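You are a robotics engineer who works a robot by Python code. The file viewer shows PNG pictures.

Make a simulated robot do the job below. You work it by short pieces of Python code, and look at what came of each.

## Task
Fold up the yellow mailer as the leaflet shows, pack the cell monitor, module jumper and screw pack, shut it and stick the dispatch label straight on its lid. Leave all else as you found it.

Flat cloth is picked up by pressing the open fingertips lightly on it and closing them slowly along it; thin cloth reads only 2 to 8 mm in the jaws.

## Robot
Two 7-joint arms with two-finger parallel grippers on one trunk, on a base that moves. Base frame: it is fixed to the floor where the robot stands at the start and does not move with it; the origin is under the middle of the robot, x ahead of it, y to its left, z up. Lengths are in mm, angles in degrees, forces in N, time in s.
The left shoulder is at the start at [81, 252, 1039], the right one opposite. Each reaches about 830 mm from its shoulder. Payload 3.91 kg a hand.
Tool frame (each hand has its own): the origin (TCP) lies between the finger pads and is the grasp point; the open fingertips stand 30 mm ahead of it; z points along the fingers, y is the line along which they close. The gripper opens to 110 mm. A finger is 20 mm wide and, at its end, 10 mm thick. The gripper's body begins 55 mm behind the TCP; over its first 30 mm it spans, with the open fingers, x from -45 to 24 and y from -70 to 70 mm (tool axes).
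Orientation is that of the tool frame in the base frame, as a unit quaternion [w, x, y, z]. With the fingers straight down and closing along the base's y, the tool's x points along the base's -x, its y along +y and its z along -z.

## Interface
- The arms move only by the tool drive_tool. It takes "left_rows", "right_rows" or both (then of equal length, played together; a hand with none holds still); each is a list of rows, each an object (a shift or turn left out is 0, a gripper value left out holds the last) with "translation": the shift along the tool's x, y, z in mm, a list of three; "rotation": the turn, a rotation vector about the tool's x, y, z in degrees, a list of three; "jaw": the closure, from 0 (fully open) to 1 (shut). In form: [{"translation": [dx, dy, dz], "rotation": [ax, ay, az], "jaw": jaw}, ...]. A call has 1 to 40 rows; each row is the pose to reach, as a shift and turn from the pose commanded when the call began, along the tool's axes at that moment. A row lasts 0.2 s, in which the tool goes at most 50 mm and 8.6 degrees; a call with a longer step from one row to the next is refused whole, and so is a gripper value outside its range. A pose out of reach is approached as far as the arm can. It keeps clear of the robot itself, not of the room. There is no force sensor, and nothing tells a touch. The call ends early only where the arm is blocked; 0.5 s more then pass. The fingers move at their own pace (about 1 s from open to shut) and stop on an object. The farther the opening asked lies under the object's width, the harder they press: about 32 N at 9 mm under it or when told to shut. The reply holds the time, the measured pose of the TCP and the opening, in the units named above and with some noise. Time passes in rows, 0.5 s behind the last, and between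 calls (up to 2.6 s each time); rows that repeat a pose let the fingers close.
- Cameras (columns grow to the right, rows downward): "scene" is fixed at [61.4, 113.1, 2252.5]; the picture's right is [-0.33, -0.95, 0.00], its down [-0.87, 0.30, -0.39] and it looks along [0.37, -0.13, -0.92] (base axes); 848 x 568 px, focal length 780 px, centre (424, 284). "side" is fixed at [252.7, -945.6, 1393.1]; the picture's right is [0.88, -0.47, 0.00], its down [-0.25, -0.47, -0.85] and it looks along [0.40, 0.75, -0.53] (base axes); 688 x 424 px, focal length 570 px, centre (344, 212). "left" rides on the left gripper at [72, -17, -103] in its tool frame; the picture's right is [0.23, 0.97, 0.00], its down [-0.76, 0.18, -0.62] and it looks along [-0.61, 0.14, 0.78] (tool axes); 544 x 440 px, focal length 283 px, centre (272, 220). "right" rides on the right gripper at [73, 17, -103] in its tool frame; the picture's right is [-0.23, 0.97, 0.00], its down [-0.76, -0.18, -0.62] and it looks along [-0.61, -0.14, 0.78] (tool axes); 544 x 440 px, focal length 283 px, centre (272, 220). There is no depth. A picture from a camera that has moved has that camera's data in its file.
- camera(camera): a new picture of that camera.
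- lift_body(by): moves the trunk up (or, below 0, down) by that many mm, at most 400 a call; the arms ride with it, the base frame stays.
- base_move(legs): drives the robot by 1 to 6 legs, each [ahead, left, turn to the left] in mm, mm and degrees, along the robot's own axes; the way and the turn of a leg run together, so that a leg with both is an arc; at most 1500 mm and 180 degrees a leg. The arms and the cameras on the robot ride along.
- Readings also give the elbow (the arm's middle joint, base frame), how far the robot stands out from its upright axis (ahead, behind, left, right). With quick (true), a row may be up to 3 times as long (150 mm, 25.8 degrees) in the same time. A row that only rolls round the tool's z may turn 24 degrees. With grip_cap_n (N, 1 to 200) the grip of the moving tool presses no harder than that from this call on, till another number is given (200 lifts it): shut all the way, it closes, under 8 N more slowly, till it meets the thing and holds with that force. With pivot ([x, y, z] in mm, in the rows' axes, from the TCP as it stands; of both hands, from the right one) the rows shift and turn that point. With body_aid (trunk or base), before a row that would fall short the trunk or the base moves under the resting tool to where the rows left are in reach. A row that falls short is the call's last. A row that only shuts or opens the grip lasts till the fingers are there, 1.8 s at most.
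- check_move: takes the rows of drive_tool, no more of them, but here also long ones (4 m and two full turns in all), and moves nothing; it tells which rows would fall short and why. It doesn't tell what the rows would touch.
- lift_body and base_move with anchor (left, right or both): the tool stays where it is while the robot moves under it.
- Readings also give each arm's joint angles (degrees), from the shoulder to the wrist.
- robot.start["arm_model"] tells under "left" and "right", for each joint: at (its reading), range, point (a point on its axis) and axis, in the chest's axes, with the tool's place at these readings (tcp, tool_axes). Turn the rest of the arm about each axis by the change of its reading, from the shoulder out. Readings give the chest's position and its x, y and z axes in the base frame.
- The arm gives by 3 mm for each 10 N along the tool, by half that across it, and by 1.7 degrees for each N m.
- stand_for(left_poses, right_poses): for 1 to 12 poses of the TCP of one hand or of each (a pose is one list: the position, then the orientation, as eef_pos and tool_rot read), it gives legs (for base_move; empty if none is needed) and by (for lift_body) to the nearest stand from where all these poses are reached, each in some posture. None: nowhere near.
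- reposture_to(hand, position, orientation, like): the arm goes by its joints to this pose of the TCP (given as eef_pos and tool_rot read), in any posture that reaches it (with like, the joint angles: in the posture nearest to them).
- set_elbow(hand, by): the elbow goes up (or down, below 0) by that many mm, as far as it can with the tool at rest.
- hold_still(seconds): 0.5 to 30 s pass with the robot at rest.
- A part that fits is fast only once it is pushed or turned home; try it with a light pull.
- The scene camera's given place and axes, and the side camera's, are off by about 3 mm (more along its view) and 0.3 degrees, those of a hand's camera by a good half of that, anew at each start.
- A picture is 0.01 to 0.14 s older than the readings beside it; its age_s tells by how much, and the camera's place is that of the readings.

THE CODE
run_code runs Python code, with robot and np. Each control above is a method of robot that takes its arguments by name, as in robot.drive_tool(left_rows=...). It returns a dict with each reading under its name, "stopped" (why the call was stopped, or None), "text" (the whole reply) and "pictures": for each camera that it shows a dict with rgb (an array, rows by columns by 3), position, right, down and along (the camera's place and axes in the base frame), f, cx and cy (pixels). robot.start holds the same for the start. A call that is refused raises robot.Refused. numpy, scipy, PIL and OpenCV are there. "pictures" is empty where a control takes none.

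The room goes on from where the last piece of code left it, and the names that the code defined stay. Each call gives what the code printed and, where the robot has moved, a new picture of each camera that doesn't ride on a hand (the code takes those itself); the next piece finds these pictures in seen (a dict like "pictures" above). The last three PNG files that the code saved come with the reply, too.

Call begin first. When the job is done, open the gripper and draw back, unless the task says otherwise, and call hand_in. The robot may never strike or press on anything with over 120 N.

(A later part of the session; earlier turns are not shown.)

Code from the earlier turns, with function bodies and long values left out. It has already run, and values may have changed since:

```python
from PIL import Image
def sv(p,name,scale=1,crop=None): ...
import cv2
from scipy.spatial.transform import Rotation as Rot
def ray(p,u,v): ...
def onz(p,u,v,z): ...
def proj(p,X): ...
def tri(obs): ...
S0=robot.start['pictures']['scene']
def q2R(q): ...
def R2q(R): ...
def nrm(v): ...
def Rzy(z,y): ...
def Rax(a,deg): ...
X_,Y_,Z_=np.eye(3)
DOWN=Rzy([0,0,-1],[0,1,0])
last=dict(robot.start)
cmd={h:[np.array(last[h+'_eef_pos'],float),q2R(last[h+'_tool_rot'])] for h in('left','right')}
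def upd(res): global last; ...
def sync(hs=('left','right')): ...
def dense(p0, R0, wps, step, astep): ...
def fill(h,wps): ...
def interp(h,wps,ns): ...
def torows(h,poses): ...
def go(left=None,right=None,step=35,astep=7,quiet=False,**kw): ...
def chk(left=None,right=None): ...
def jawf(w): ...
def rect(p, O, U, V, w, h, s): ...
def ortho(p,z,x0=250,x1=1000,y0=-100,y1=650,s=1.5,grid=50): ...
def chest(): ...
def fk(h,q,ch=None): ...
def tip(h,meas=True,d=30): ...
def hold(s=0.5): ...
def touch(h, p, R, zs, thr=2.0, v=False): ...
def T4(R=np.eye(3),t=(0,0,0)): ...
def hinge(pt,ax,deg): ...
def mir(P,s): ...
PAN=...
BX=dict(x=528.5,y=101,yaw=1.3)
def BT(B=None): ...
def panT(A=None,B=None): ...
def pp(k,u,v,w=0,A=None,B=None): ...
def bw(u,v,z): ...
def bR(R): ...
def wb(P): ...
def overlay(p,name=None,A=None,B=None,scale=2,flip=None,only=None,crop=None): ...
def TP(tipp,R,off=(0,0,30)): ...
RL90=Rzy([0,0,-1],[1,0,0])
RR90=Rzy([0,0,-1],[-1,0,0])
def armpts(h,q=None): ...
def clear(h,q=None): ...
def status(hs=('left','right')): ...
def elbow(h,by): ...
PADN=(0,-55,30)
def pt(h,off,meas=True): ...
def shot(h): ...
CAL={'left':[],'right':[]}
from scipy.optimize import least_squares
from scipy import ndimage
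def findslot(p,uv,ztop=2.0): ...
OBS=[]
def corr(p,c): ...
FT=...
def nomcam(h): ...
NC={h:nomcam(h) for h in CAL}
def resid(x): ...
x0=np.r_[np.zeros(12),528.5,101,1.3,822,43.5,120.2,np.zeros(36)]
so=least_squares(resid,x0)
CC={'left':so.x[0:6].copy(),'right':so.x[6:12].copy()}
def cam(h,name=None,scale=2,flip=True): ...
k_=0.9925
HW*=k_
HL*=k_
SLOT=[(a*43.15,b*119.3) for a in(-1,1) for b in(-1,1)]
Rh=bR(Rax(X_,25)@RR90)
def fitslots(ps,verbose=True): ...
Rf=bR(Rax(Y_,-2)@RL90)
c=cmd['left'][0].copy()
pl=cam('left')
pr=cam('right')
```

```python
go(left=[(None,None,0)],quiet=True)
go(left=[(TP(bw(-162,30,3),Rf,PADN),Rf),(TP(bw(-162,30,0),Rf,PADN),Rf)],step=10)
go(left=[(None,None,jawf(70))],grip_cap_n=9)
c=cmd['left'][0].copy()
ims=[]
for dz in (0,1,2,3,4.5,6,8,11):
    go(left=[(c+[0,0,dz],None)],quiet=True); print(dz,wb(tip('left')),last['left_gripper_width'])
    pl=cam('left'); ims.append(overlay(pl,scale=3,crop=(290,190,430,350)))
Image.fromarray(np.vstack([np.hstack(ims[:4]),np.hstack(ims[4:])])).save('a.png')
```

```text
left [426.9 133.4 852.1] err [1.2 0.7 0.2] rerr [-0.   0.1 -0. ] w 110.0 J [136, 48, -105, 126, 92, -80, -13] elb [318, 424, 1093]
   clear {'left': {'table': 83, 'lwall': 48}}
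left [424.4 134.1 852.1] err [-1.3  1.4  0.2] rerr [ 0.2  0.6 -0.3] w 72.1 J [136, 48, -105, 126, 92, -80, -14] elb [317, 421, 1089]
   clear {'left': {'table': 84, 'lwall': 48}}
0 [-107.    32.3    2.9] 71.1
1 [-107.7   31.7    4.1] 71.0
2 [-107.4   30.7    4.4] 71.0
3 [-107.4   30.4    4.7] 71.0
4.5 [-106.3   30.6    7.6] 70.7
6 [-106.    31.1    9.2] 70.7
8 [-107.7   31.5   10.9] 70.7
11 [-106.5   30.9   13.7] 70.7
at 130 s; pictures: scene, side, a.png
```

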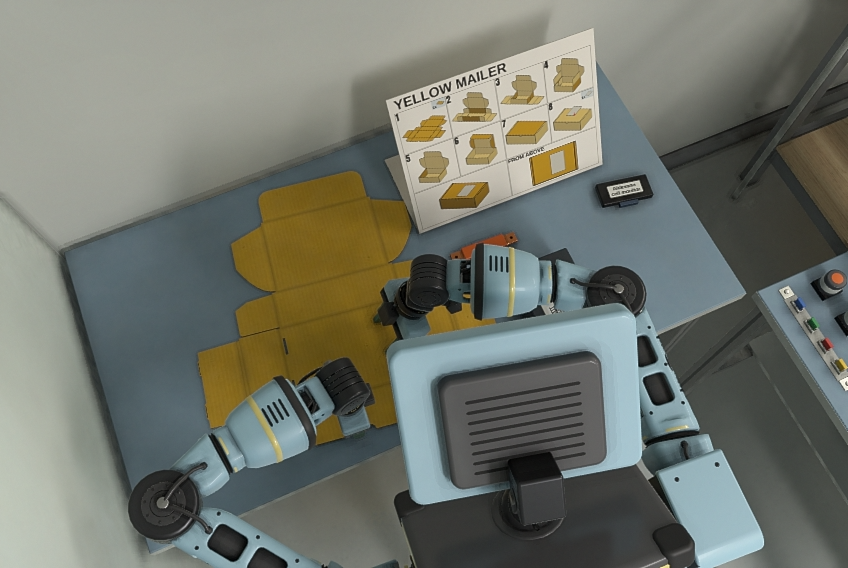

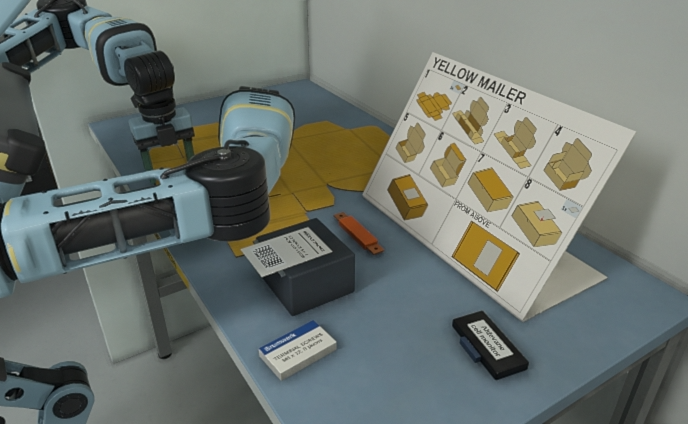

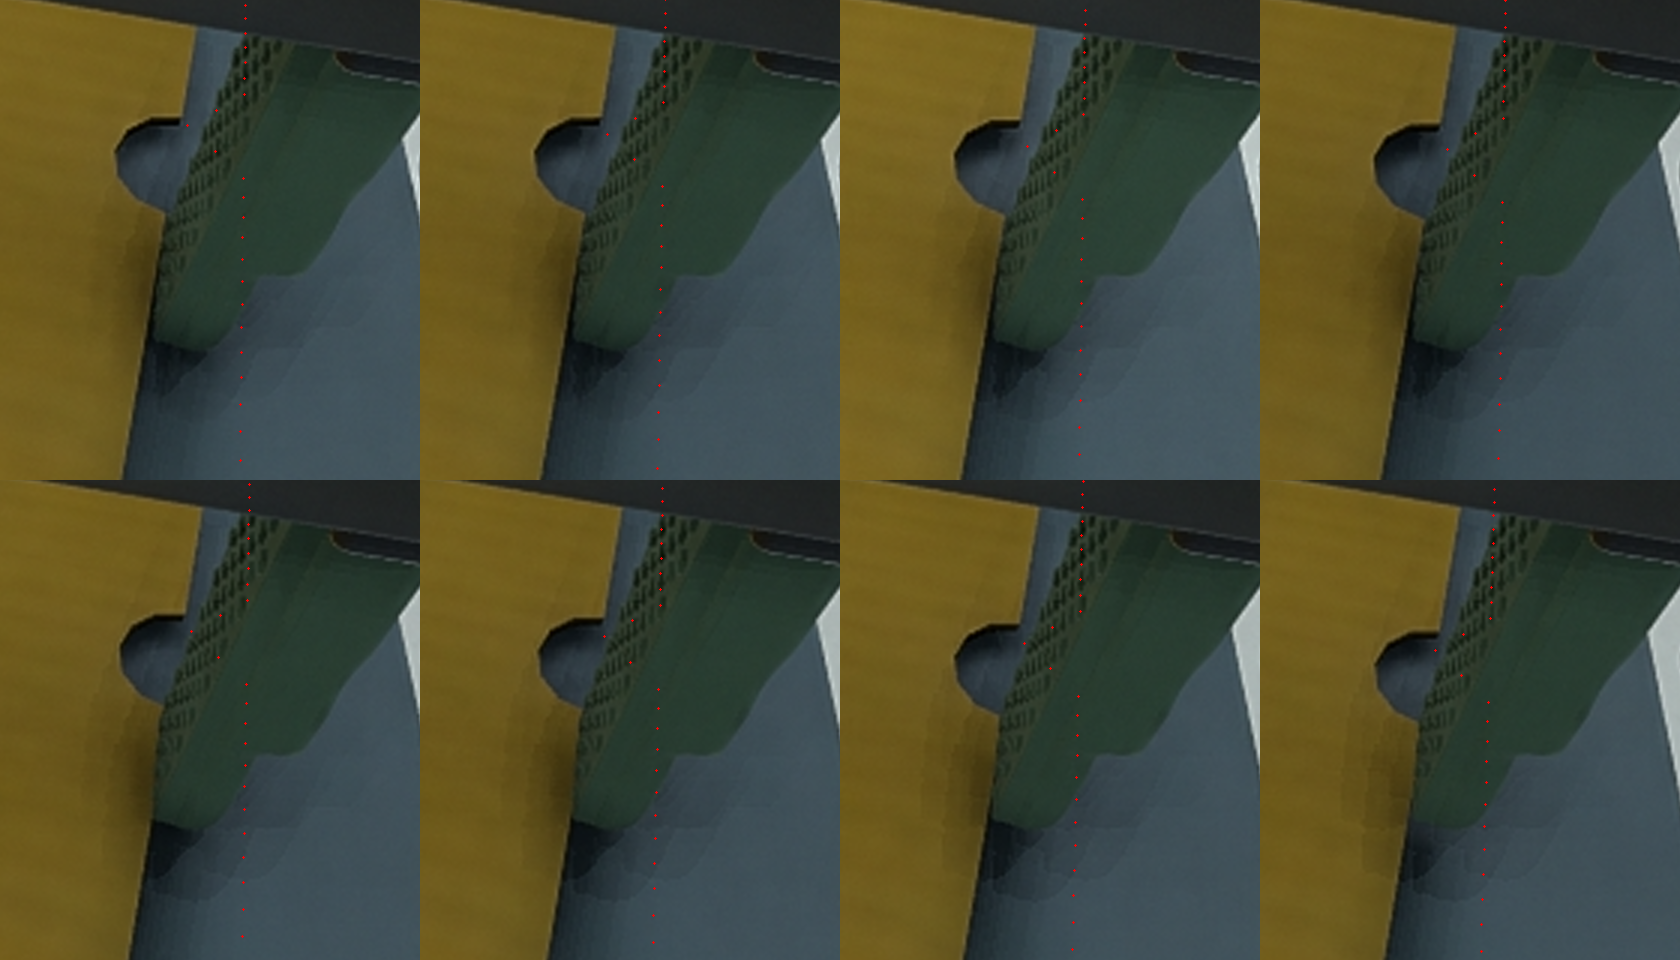

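```python
go(left=[(None,None,0)],quiet=True,grip_cap_n=200)
go(left=[(cmd['left'][0]+[0,0,60],None),([480,110,1020],DOWN)],right=[(cmd['right'][0]+[0,-20,60],None),([480,-200,1050],RR90,0)])
Rb=Rax(Y_,12)@Rax(Z_,150)@DOWN
print(chk(right=[([350,-450,1050],Rax(Z_,-150)@DOWN)]))
pl=cam('left'); BX.update(x=548,y=102,yaw=-3.5); overlay(pl,'a.png')
sc=cam('scene')
a=ortho(S0,822,700,1000,-600,0,2);b=ortho(sc,822,700,1000,-600,0,2); Image.fromarray(np.vstack([a,b])).save('b.png')
```

```text
left [ 480.5  109.6 1020.7] err [ 0.5 -0.4  0.7] rerr [ 0.  -0.1 -0. ] w 109.8 J [155, 38, -100, 104, 116, -93, 64] elb [322, 373, 1179]
right [ 478.9 -199.5 1052. ] err [-1.1  0.5  2. ] rerr [ 0.2 -0.2  0.2] w 109.9 J [149, 33, -88, 99, 114, -102, -21] elb [346, -468, 1167]
   clear {'left': {}, 'right': {}}
every row is in reach
at 134 s; pictures: scene, side, a.png, b.png
```

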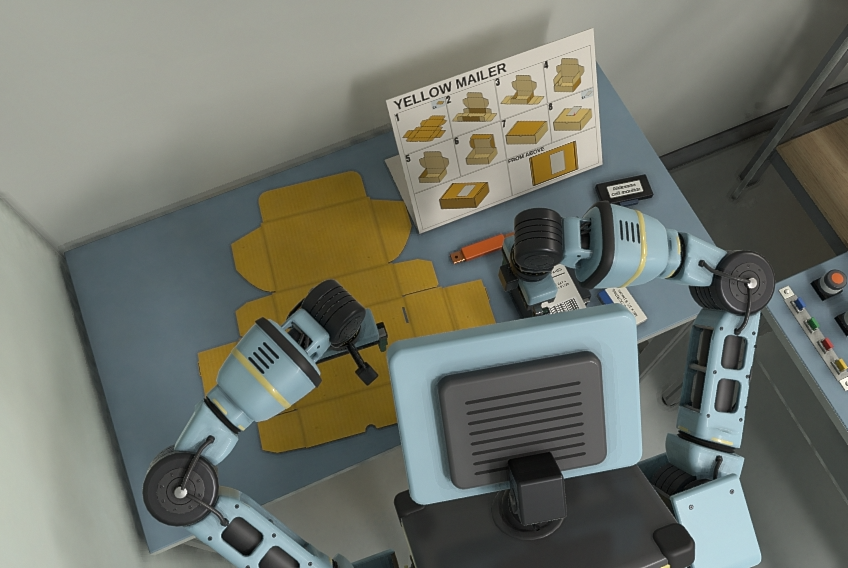

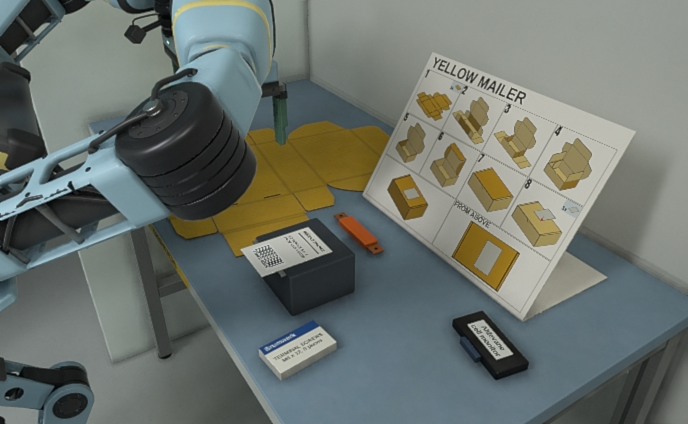

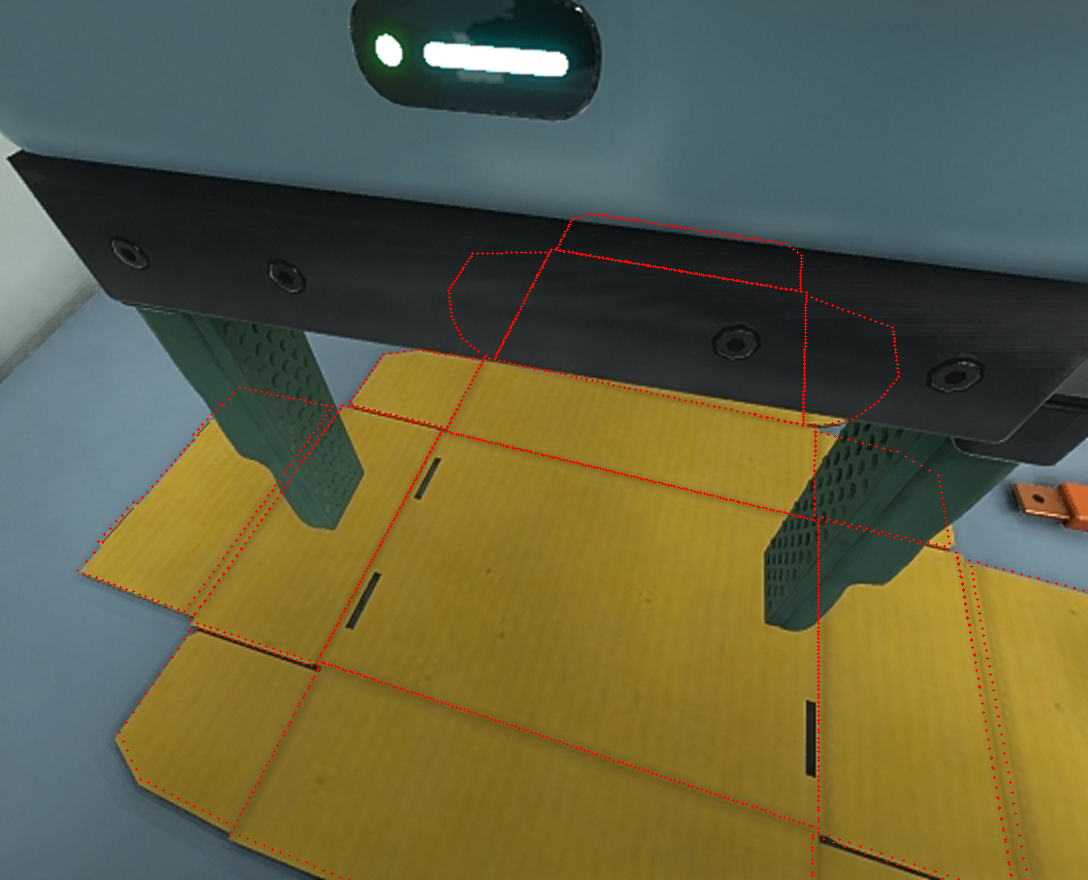

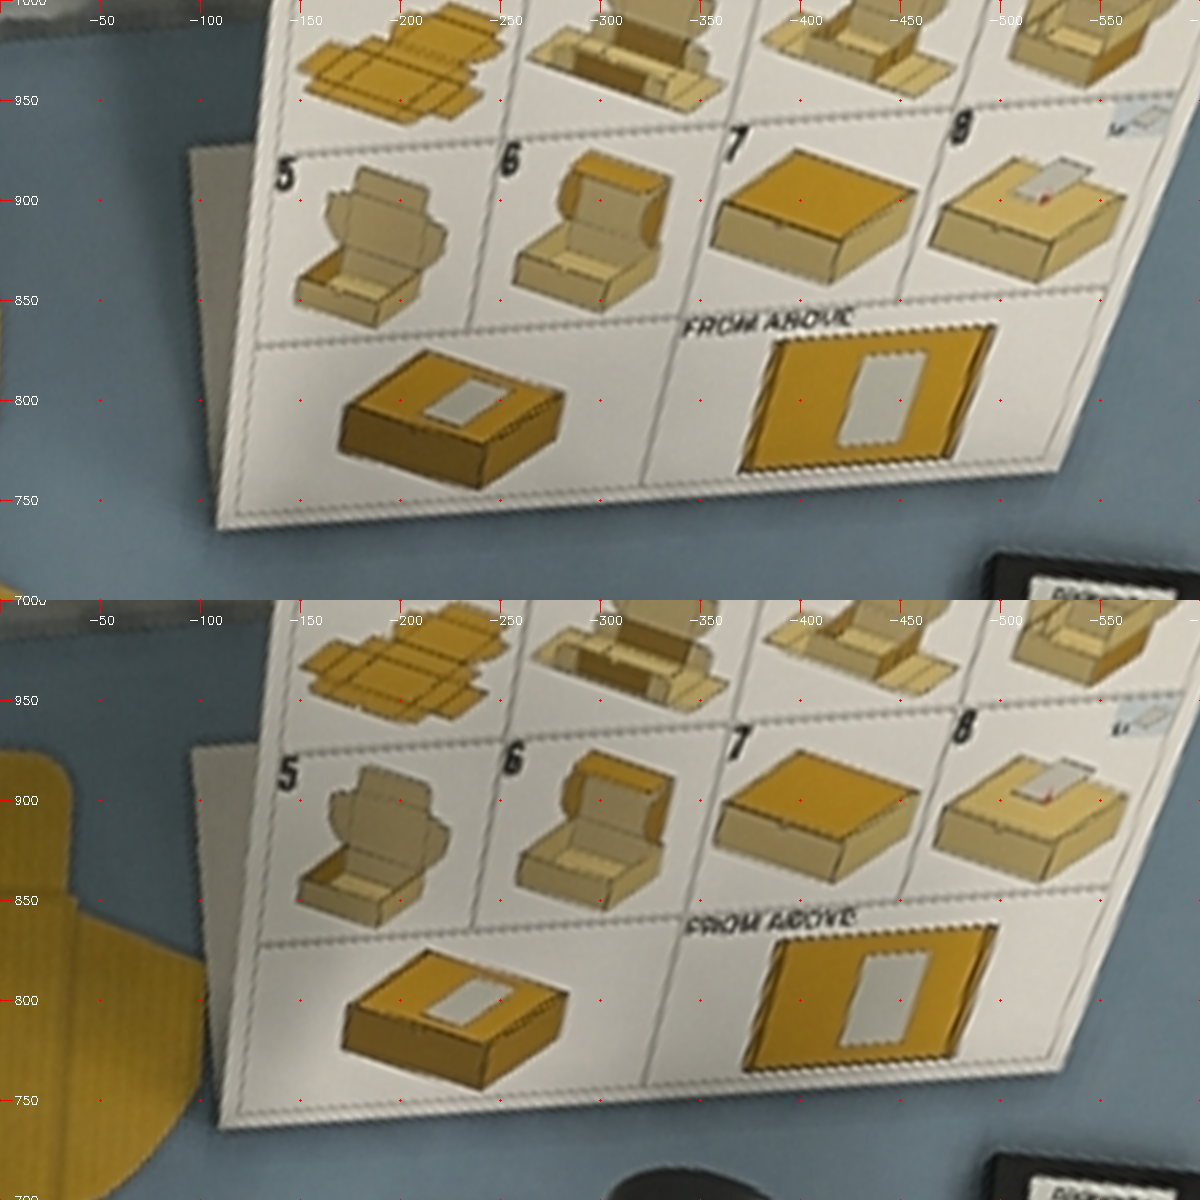

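```python
fitslots([pl])
Rb=Rax(Z_,-160)@DOWN
go(right=[([380,-450,1050],Rax(Z_,-90)@DOWN)])
print(chk(right=[([330,-450,1050],Rb)]))
Rv=Rax(X_,35)@RR90
go(right=[([420,-250,1050],RR90),([420,-130,930],Rv)])
pr=cam('right'); overlay(pr,'a.png')
```

```text
box [546.19, 100.23, -3.46] n 3 res 0.45
right [ 377.4 -450.5 1051.4] err [-2.6 -0.5  1.4] rerr [ 0.1 -0.2 -0.2] w 109.9 J [160, 77, -92, 117, 114, -115, 136] elb [166, -631, 1101]
   clear {'right': {}}
right hand would fall short: row 1 (row 1: joint 1, 6, 7 at its end (1 is at the shoulder); short by 25.0 mm and 34.0 degrees; another posture of the arm reaches the last pose; with body_aid the robot looks for a place from which the rows are in reach)
right [ 418.6 -129.6  929.9] err [-1.4  0.4 -0.1] rerr [ 0.1 -0.   0.1] w 109.9 J [120, 46, -76, 125, 101, -66, -11] elb [334, -530, 1025]
   clear {'right': {'disp': 67}}
at 146 s; pictures: scene, side, a.png
```

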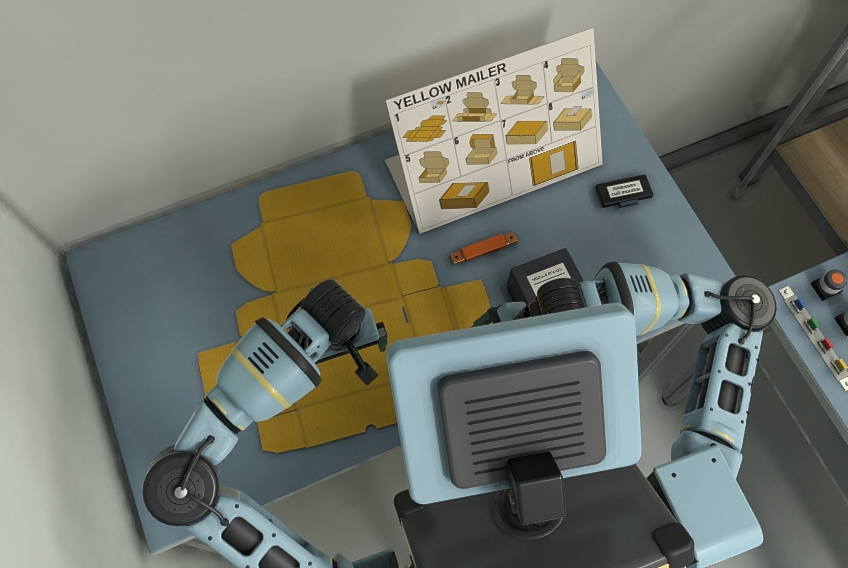

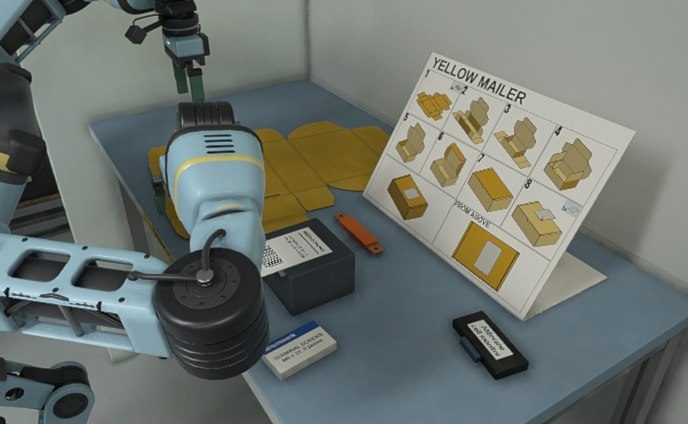

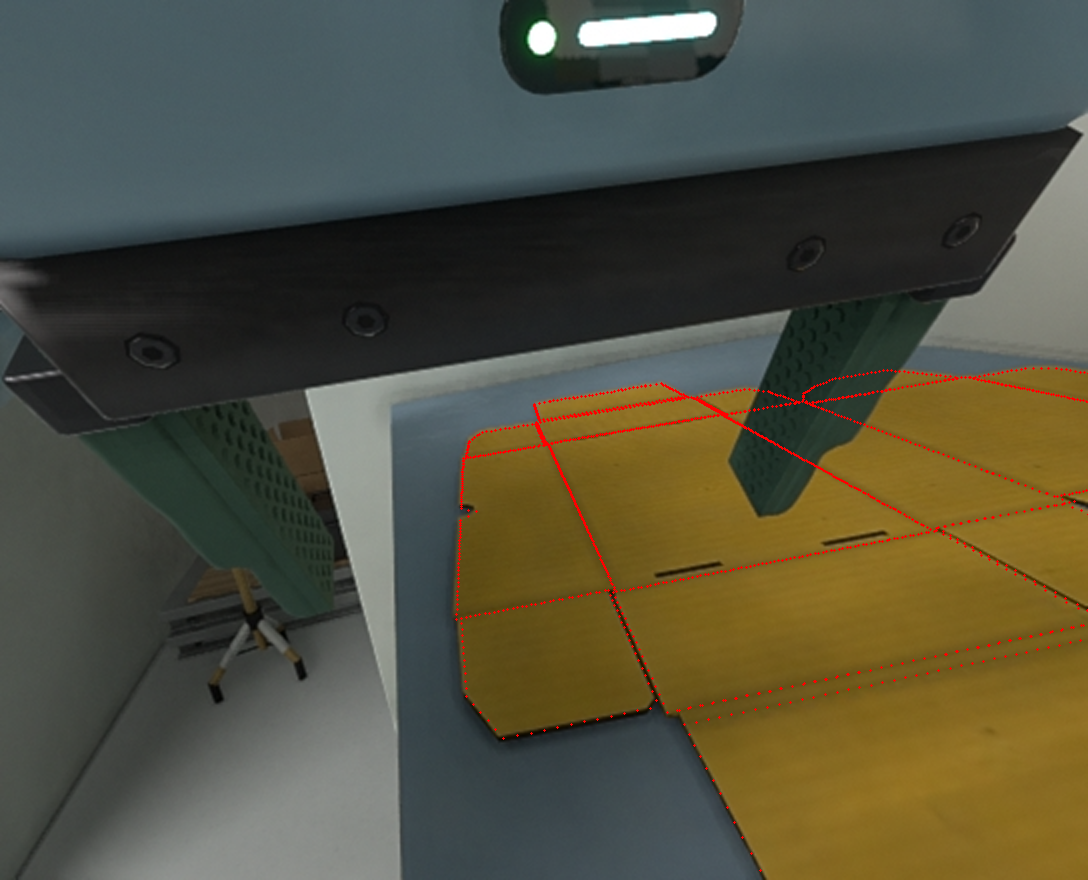

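```python
def fl(u,v,s=2): return 544-u/s,440-v/s
for q in((25,875),(165,640),(215,697),(300,675)): print(onz(pr,*fl(*q),0))
print('table edge',onz(pr,*fl(401,870),820),onz(pr,*fl(392,406),820))
o,d=ray(pr,*fl(306,390)); print(o+d*(548-o[1])/d[1]); o,d=ray(pr,*fl(395,725)); print(o+d*(548-o[1])/d[1])
print(last['robot x, y, heading'],last['stands out'])
```

```text
[-571.5  740.7    0. ]
[-651.5 1523.2    0. ]
[-373.1 1162.8    0. ]
[-155.5 1173.7    0. ]
table edge [ 362.4 -124.3  820. ] [313. 531. 820.]
[205.5 548.  857.8]
[206.2 548.  295.7]
[2.0, -60.2, 0.1] [530.0, 316.0, 503.0, 540.0]
at 146 s; pictures: none, as the robot has not moved
```

```python
Rv=Rax(X_,-25)@Rax(Z_,-90)@DOWN
go(right=[([420,-250,1000],RR90),([400,-330,1020],DOWN),([380,-450,1000],Rax(Z_,-90)@DOWN)])
res=robot.lift_body(by=120); upd(res); sync(); print(res['text'])
go(right=[([380,-520,1050],Rv)])
pr=cam('right','a.png')
```

```text
right [ 379.3 -450.4 1000.8] err [-0.7 -0.4  0.8] rerr [ 0.2 -0.2 -0. ] w 109.9 J [149, 80, -88, 122, 109, -110, 135] elb [159, -636, 1077]
   clear {'right': {}}
time_s: 154.6
left_eef_pos: [481.4, 110.6, 1139.8]
left_tool_rot: [0.001, 0.0, 1.0, -0.002]
left_gripper_width: 109.8
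left_joint angles: [120.6, 34.1, -67.4, 98.6, 99.2, -114.5, 67.5]
left_elbow: [348.4, 354.1, 1197.0]
right_eef_pos: [378.4, -449.6, 1119.5]
right_tool_rot: [0.0, 0.707, 0.708, 0.002]
right_gripper_width: 109.9
right_joint angles: [115.8, 75.8, -61.8, 118.1, 104.9, -115.0, 135.6]
right_elbow: [164.2, -627.2, 1170.4]
trunk travel left (down, up): [-420.0, 95.0]
robot x, y, heading: [2.0, -60.2, 0.1]
stands out: [529.0, 283.0, 491.0, 641.0]
chest position: [41.4, -59.3, 1164.9]
chest axes: [[0.9071, 0.0, -0.4208], [0.0, 1.0, 0.0], [0.4208, 0.0, 0.9071]]
right [ 379.6 -520.8 1050.6] err [-0.4 -0.8  0.6] rerr [-0.3  0.2 -0. ] w 109.9 J [120, 80, -86, 124, 78, -115, 129] elb [144, -635, 1177]
   clear {'right': {}}
at 156 s; pictures: scene, side, a.png
```

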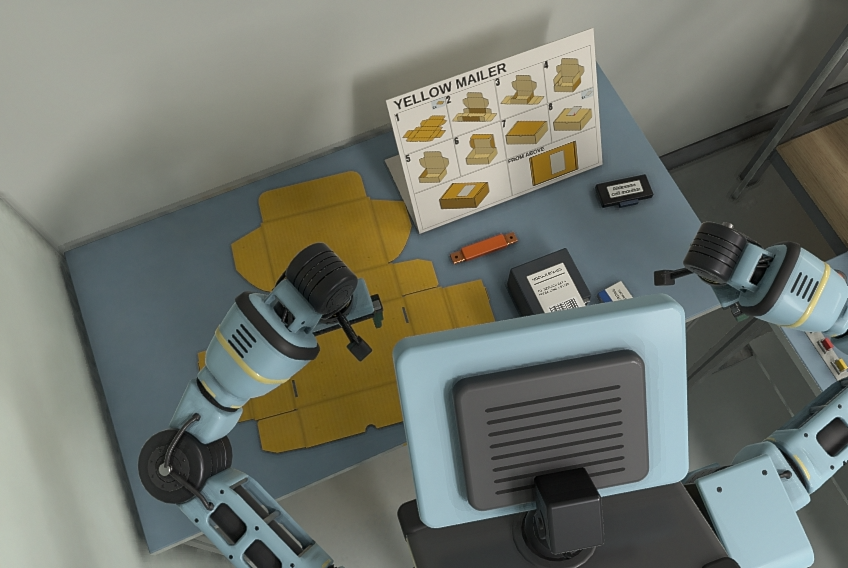

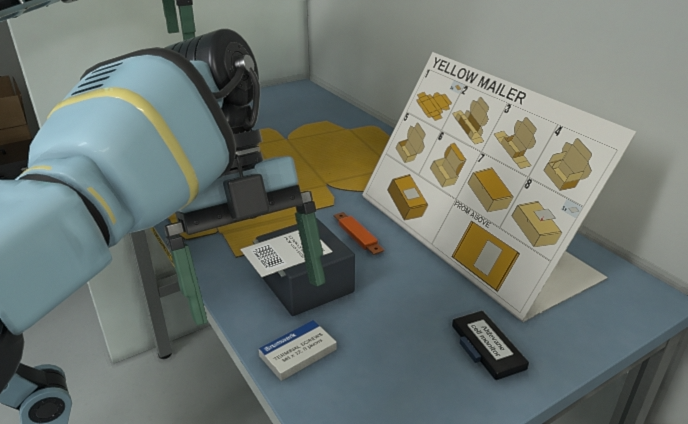

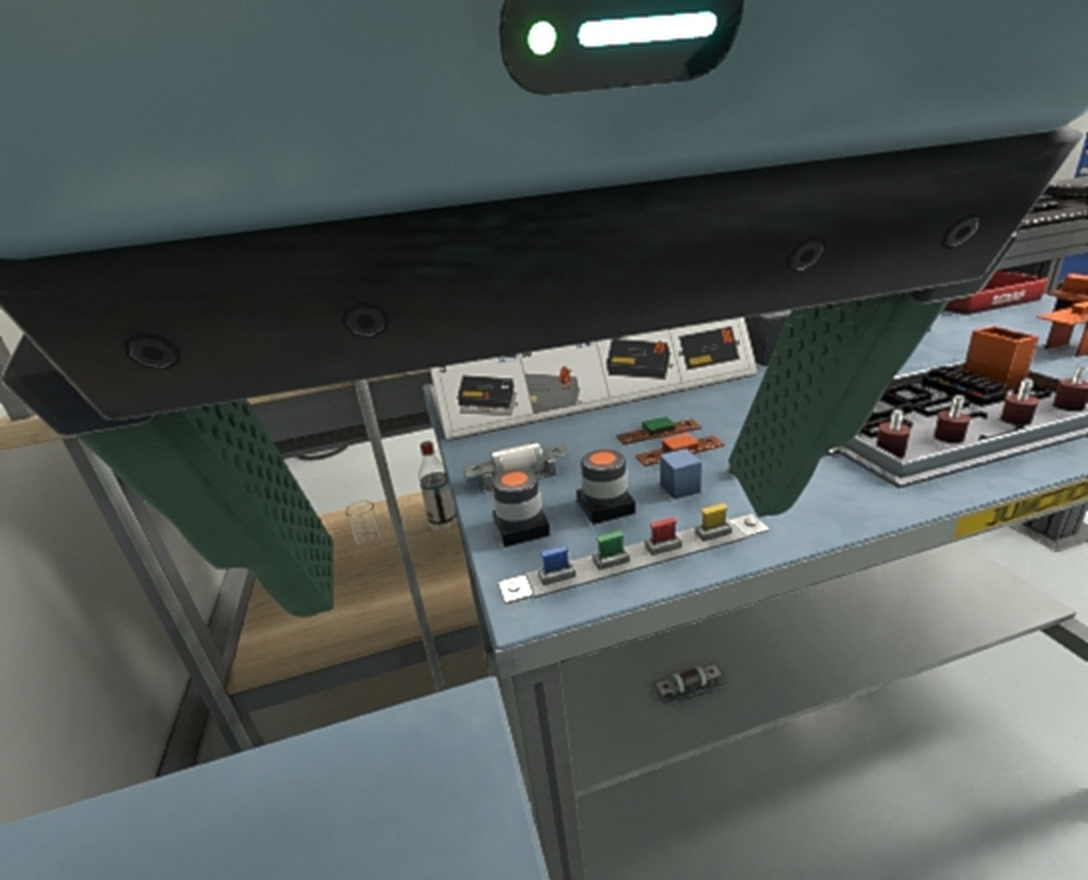

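```python
def clear(h,q=None):
    d={}
    def box(P,lo,hi): return np.linalg.norm(np.maximum(0,np.maximum(np.array(lo)-P,P-np.array(hi))))
    for P,r in armpts(h,q):
        c={'table':box(P,[348-(P[1]-50)*0.08,-680,780],[1000,580,820]),'lwall':box(P,[195,540+(P[0]-300)*0.082,0],[2000,900,3000]),'bwall':(945+(590-P[1])*0.082-P[0]),
           'disp':box(P,[435,-365,820],[590,-235,895]),'bench2':box(P,[-600,-1400,0],[410,-690,920]),
           'leaf':min(box(P,[738+(z-823)*.565,-530,z-15],[930,-95,z+15]) for z in range(830,1090,25))}
        for k,v in c.items(): d[k]=min(d.get(k,1e9),v-r)
    return {k:int(v) for k,v in d.items() if v<70}
go(right=[([400,-400,1080],Rax(Z_,-60)@DOWN),([400,-300,1080],DOWN)])
def drag(u,d,dyaw,h='left',press=819,v=0):
    R=bR(DOWN); p=bw(u,v,0); p[2]=press+30
    R2=Rax(Z_,dyaw)@R; p2=p+[d[0],d[1],0]
    go(**{h:[(p+[0,0,40],R,0),(p+[0,0,10],R)]},quiet=True)
    go(**{h:[(p,R),(p,R),(p2,R2),(p2,R2),(p2+[0,0,10],R2),(p2+[0,0,40],R2)]},step=12,quiet=True)
def look(h='left',u=-50,v=0,z=190):
    R=bR(DOWN); go(**{h:[(TP(bw(u,v,z),R),R)]},quiet=True); return cam(h)
def findbox(p,guess,rng=60):
    # coarse template search for slots
    best=None
    im=rect(p,[guess[0]+250,guess[1]+300,821.7],[0,-1,0],[-1,0,0],600,500,1).astype(float)
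    yl=im[...,0]-im[...,2]; ye=(yl>35).astype(np.float32)
    dark=cv2.morphologyEx(yl.astype(np.float32),cv2.MORPH_BLACKHAT,np.ones((9,9)))
    for yaw in np.arange(guess[2]-10,guess[2]+10.1,1):
        t=np.zeros((220,340),np.float32);R=Rax(Z_,yaw)[:2,:2]
        for a,b in SLOT:
            q=[R@np.array([a+i,b]) for i in(-16,16)]
            cv2.line(t,(int(170-q[0][1]),int(110-q[0][0])),(int(170-q[1][1]),int(110-q[1][0])),1,3)
        m=cv2.matchTemplate(dark,t,cv2.TM_CCORR)
        m=m[140-rng:140+rng,130-rng:130+rng]
        i,j=np.unravel_index(m.argmax(),m.shape)
        if best is None or m.max()>best[0]: best=(m.max(),guess[0]-(i-rng),guess[1]-(j-rng),yaw)
    BX.update(x=best[1],y=best[2],yaw=best[3]); fitslots([p])
drag(120,(-130,15),8)
BX.update(x=470,y=100,yaw=1)
pl=look(); findbox(pl,(470,100,1)); overlay(pl,'a.png'); status(['left'])
```

```text
right [ 400.3 -300.5 1082. ] err [ 0.3 -0.5  2. ] rerr [-0.3  0.2  0.2] w 109.9 J [119, 55, -77, 123, 102, -104, 69] elb [269, -564, 1196]
   clear {'right': {}}
box [498.12, 102.03, -2.98] n 3 res 0.17
left [ 419.6  100.5 1042.1] err [-0.4  1.4  2.1] rerr [ 0.6  0.2 -0.1] w 109.8 J [116, 41, -81, 118, 96, -99, 78] elb [325, 385, 1183]
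   clear {'left': {}}
at 168 s; pictures: scene, side, a.png
```

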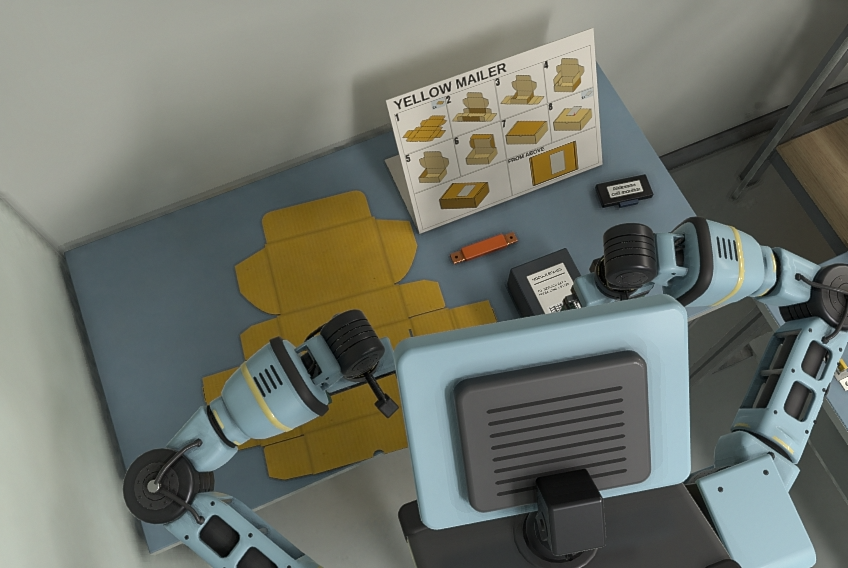

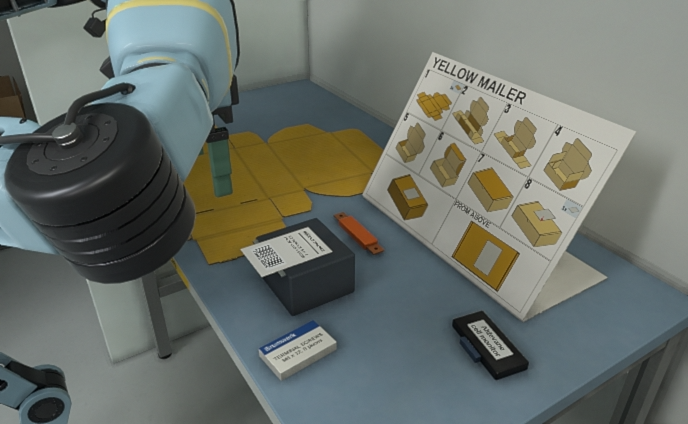

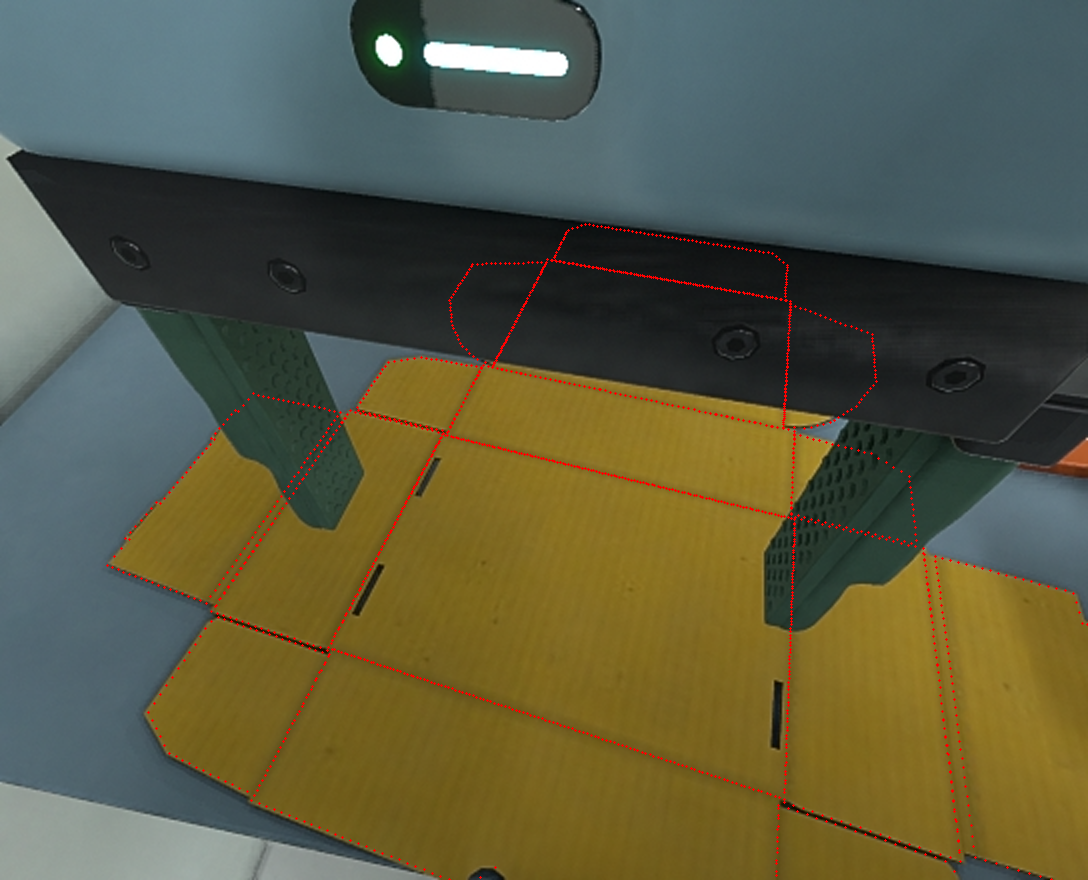

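```python
drag(130,(-130,20),0,press=816,v=50)
g=(BX['x']-60,BX['y']+5,BX['yaw']+3); BX.update(x=g[0],y=g[1],yaw=g[2])
pl=look(u=-30); findbox(pl,g); overlay(pl,'a.png'); status(['left'])
```

```text
box [402.55, 108.49, 0.56] n 3 res 0.28
left [ 407.4  106.6 1040.5] err [-0.7 -0.4  0.5] rerr [ 0.3  0.1 -0.3] w 109.8 J [115, 43, -80, 121, 97, -100, 78] elb [319, 396, 1178]
   clear {'left': {}}
at 176 s; pictures: scene, side, a.png
```

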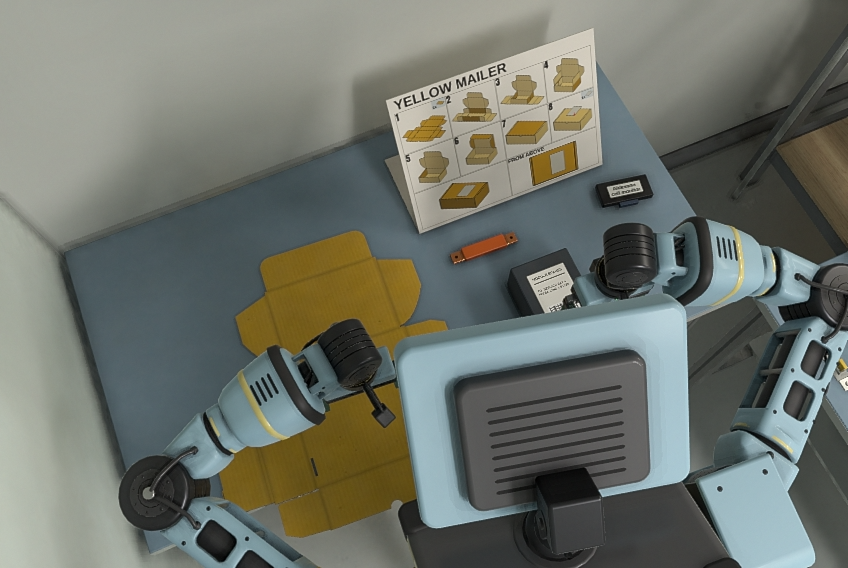

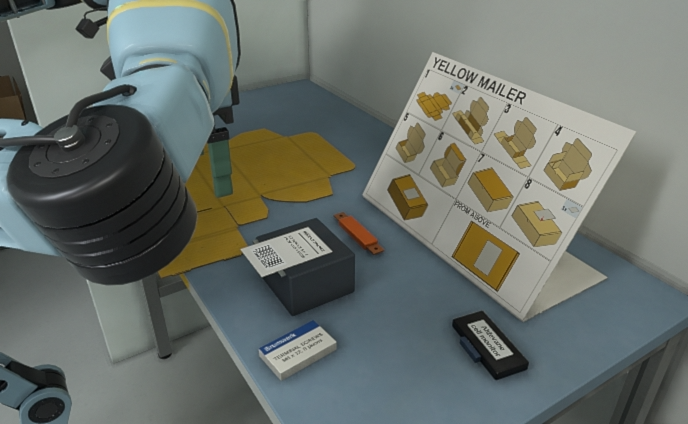

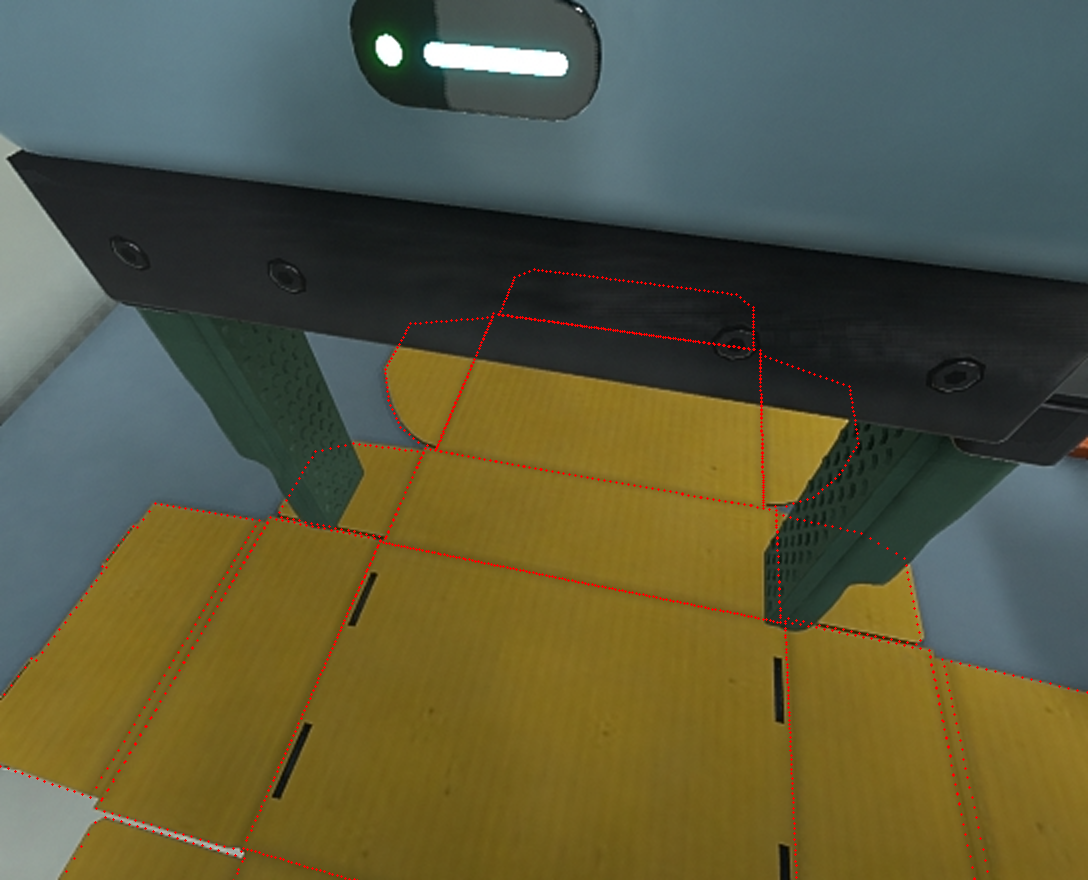

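```python
res=robot.base_move(legs=[[-70,0,0]]); upd(res); sync(); print(res['stopped'],last['robot x, y, heading'],last['stands out'],last['chest position'])
def pitchR(yaw,pitch,roll=0):
    # tool pointing at heading yaw (box frame), pitch below horizontal; roll 0 = camera below
    return bR(Rax(Z_,yaw)@Rax(Y_,-(90-pitch))@DOWN@Rax(Z_,roll))
Rh=bR(Rax(Y_,10)@Rax(Z_,-30)@DOWN)
Rl=pitchR(20,35)
print(chk(left=[(TP(bw(135,0,60),Rh),Rh),(TP(bw(135,0,0),Rh),Rh)]))
print(chk(right=[(TP(bw(-200,-150,100),Rl),Rl),(TP(bw(-175,-50,-35),Rl),Rl),(TP(bw(-137,-40,-35),Rl),Rl),(TP(bw(-30,-40,190),Rl),Rl)]))
Rl=pitchR(35,40)
print(chk(right=[(TP(bw(-200,-150,100),Rl),Rl),(TP(bw(-175,-50,-35),Rl),Rl),(TP(bw(-137,-40,-35),Rl),Rl),(TP(bw(-30,-40,190),Rl),Rl)]))
```

```text
None [-70.2, -60.8, 0.2] [452.0, 280.0, 525.0, 577.0] [-32.5, -59.7, 1175.2]
every row is in reach
right hand would fall short: row 1, 2, 3 (row 1: joint 4 at its end (1 is at the shoulder); short by 218.0 mm and 39.0 degrees; another posture of the arm reaches the last pose; with body_aid the robot looks for a place from which the rows are in reach)
right hand would fall short: row 1, 2, 3 (row 1: joint 4 at its end (1 is at the shoulder); short by 205.0 mm and 39.0 degrees; another posture of the arm reaches the last pose; with body_aid the robot looks for a place from which the rows are in reach)
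at 177 s; pictures: scene, side
```

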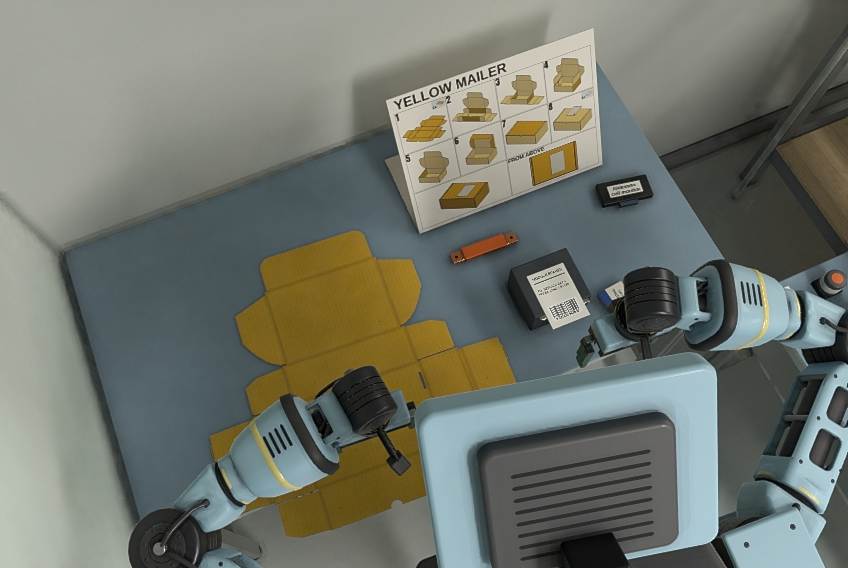

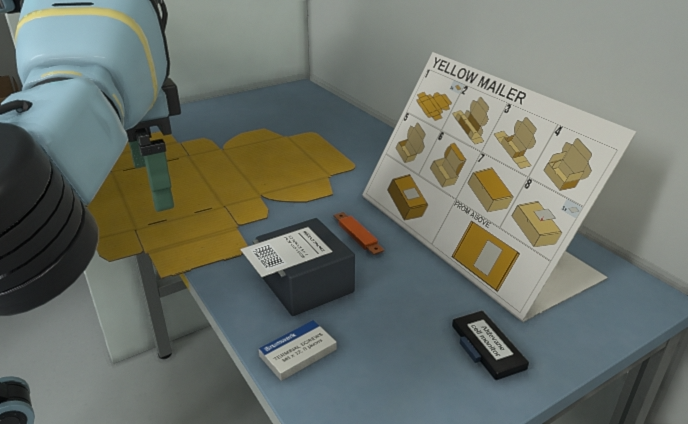

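```python
def ok(t): return 'OK' if t.startswith('every') else t[:150].replace('\n',' ')
for yaw,pitch in((0,55),(15,55),(30,55),(30,45),(45,45),(15,65)):
    Rl=pitchR(yaw,pitch)
    print(yaw,pitch,ok(chk(right=[(TP(bw(-100,-150,150),Rl),Rl),(TP(bw(-175,-60,40),Rl),Rl),(TP(bw(-175,-50,-30),Rl),Rl),(TP(bw(-137,-40,-35),Rl),Rl),(TP(bw(-30,-40,190),Rl),Rl)])))
```

```text
0 55 right hand would fall short: row 5 (row 5: the arm would meet the other arm; short by 75.0 mm and 0.0 degrees; the last pose is in reach with the trun
15 55 right hand would fall short: row 5 (row 5: the arm would meet the other arm; short by 54.0 mm and 0.0 degrees; the last pose is in reach with the trun
30 55 OK
30 45 OK
45 45 OK
15 65 right hand would fall short: row 5 (row 5: the arm would meet the other arm; short by 101.0 mm and 0.0 degrees; no clear posture reaches the last pose
at 177 s; pictures: scene, side
```

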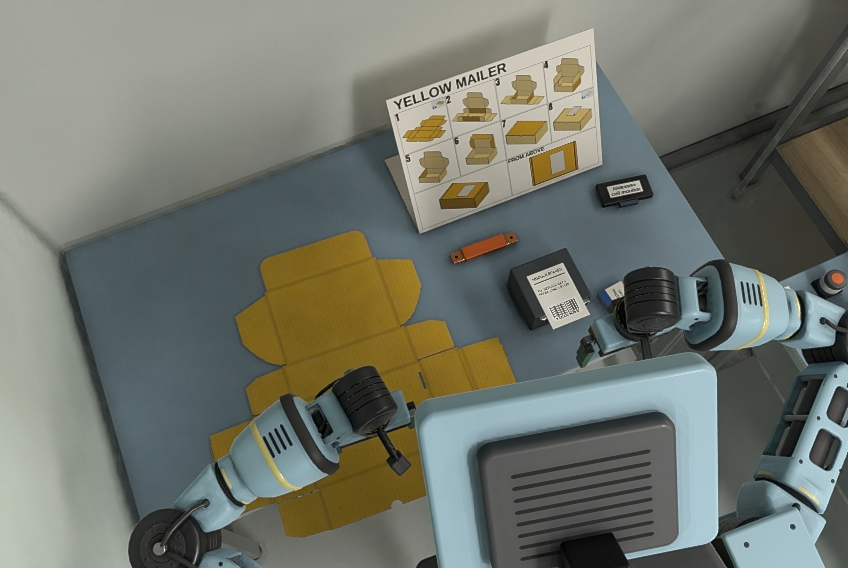

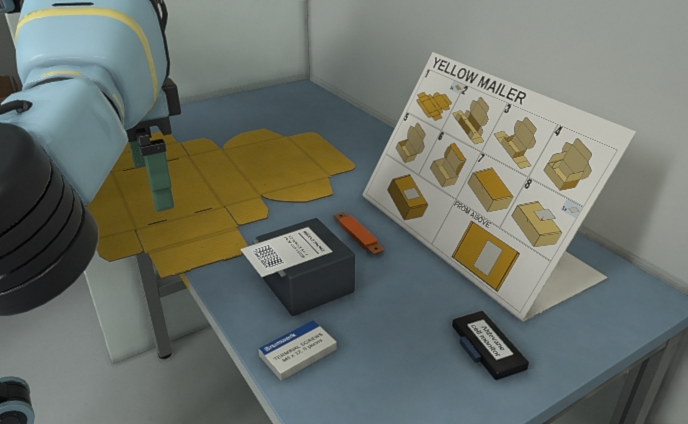

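```python
def handpts(h,p,R,w):
    out=[]
    g=lambda a,b,n:np.linspace(a,b,n)
    fing=[(x,s*(w/2+t*th),z) for s in(-1,1) for z,th in((30,10),(20,10),(10,10),(5,16),(-10,17),(-25,19),(-40,21),(-55,22)) for x in(-10,0,10) for t in(0,1)]
    body=[(x,y,z) for x in g(-45,24,5) for y in g(-70,70,9) for z in(-55,-70,-85,-105)]
    sg=1 if h=='right' else -1
    camr=[(72+x,sg*17+y,-108+z) for x in(-18,18) for y in(-18,18) for z in(-18,18)]+[(50,sg*10,-125)]
    wr=[(r*np.cos(a),r*np.sin(a),z) for r,z in((48,-125),(62,-165),(62,-210)) for a in g(0,2*np.pi,12)]
    return {k:p+np.array(v,float)@R.T for k,v in(('fing',fing),('body',body),('cam',camr),('wrist',wr))}
def polyd(P,poly):
    poly=np.array(poly,float);a=poly;b=np.roll(poly,-1,0);d=b-a
    t=np.clip(((P[:,None,:2]-a)*d).sum(-1)/(d*d).sum(-1),0,1)
    e=np.linalg.norm(P[:,None,:2]-(a+t[...,None]*d),axis=-1).min(1)
    y=P[:,None,1];x=P[:,None,0]
    with np.errstate(all='ignore'):
        ins=(((a[:,1]>y)!=(b[:,1]>y))&(x<d[:,0]*(y-a[:,1])/d[:,1]+a[:,0])).sum(1)%2==1
    return np.hypot(np.where(ins,0,e),P[:,2])
def near(h,p,R,w,A=None,T=None,lim=15,arm=False):
    T=T or panT(A);out={}
    H=handpts(h,p,R,w)
    for part,P in H.items():
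        for k in PAN:
            Q=(P-T[k][:3,3])@T[k][:3,:3]; d=polyd(Q,PAN[k][3]).min()
            if d<lim: out[part+'-'+k]=round(float(d))
    if arm:
        S=armpts(h)[:7];P=np.array([s[0] for s in S]);r=np.array([s[1] for s in S])
        for k in PAN:
            d=(polyd((P-T[k][:3,3])@T[k][:3,:3],PAN[k][3])-r).min()
            if d<40: out['arm-'+k]=round(float(d))
    return out
def Ttilt(th,A=None):
    T=panT({**(A or {}),'back':th}); G=BT()@hinge((HW,0),(0,1,0),th)@np.linalg.inv(BT())
    return {k:G@v for k,v in T.items()}
go(left=[(TP(bw(135,0,60),Rh),Rh,jawf(50)),(TP(bw(135,0,14),Rh),Rh)])
go(left=[(TP(bw(135,0,0),Rh),Rh)],step=5)
print(near('left',*cmd['left'],50,T=Ttilt(60),arm=True,lim=25))
Rl=pitchR(30,45); Q=(-10,0,30)
def liftpose(th,Rad,u0,s,v=-50,ap=49):
    a=np.radians(max(ap-th,0)); r=Rad-s*np.cos(a); d=s*np.sin(a)+1; t=np.radians(th)
    return TP(bw(u0-r*np.cos(t)-d*np.sin(t),v,r*np.sin(t)-d*np.cos(t)+1),Rl,Q)
for th in(0,20,40,60): print(th,near('right',liftpose(th,238,HW,30-th/6),Rl,0,T=Ttilt(th)))
go(right=[(TP(bw(-100,-150,150),Rl),Rl,1),(TP(bw(-180,-60,40),Rl),Rl),(TP(bw(-180,-50,-30),Rl),Rl),(liftpose(-3,238,HW,30),Rl)])
pr=cam('right','a.png')
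go(right=[(liftpose(th,238,HW,30-th/6),Rl) for th in range(0,31,3)])
pr=cam('right','b.png');pl=cam('left','c.png')
```

```text
left [541.9 108.9 861.6] err [-0.8 -1.  -1.9] rerr [-0.1  0.   0.2] w 49.7 J [101, 16, -86, 49, 86, -91, 4] elb [308, 254, 1096]
   clear {'left': {}}
left [543.4 108.5 856.3] err [ 0.7 -1.4  6.8] rerr [ 0.4 -0.3  0.6] w 49.7 J [101, 15, -88, 47, 87, -89, 4] elb [306, 249, 1096]
   clear {'left': {}}
{'fing-back': 0, 'fing-lid': 4, 'arm-front': 3, 'arm-feL': 9}
0 {'fing-front': 4}
20 {'fing-front': 0}
40 {'fing-front': 0}
60 {'fing-front': 0}
right [241.4  40.9 798.7] err [-0.4 -1.9 -0.3] rerr [-0.3  0.2 -0. ] w 0.0 J [90, -1, -119, 115, 11, -85, 104] elb [283, -279, 1018]
   clear {'right': {}}
right [268.   41.1 933.6] err [-1.6 -2.  -0.8] rerr [-0.2  0.2  0. ] w 0.0 J [102, 1, -102, 126, 29, -92, 96] elb [315, -291, 1094]
   clear {'right': {}}
at 188 s; pictures: scene, side, a.png, b.png, c.png
```

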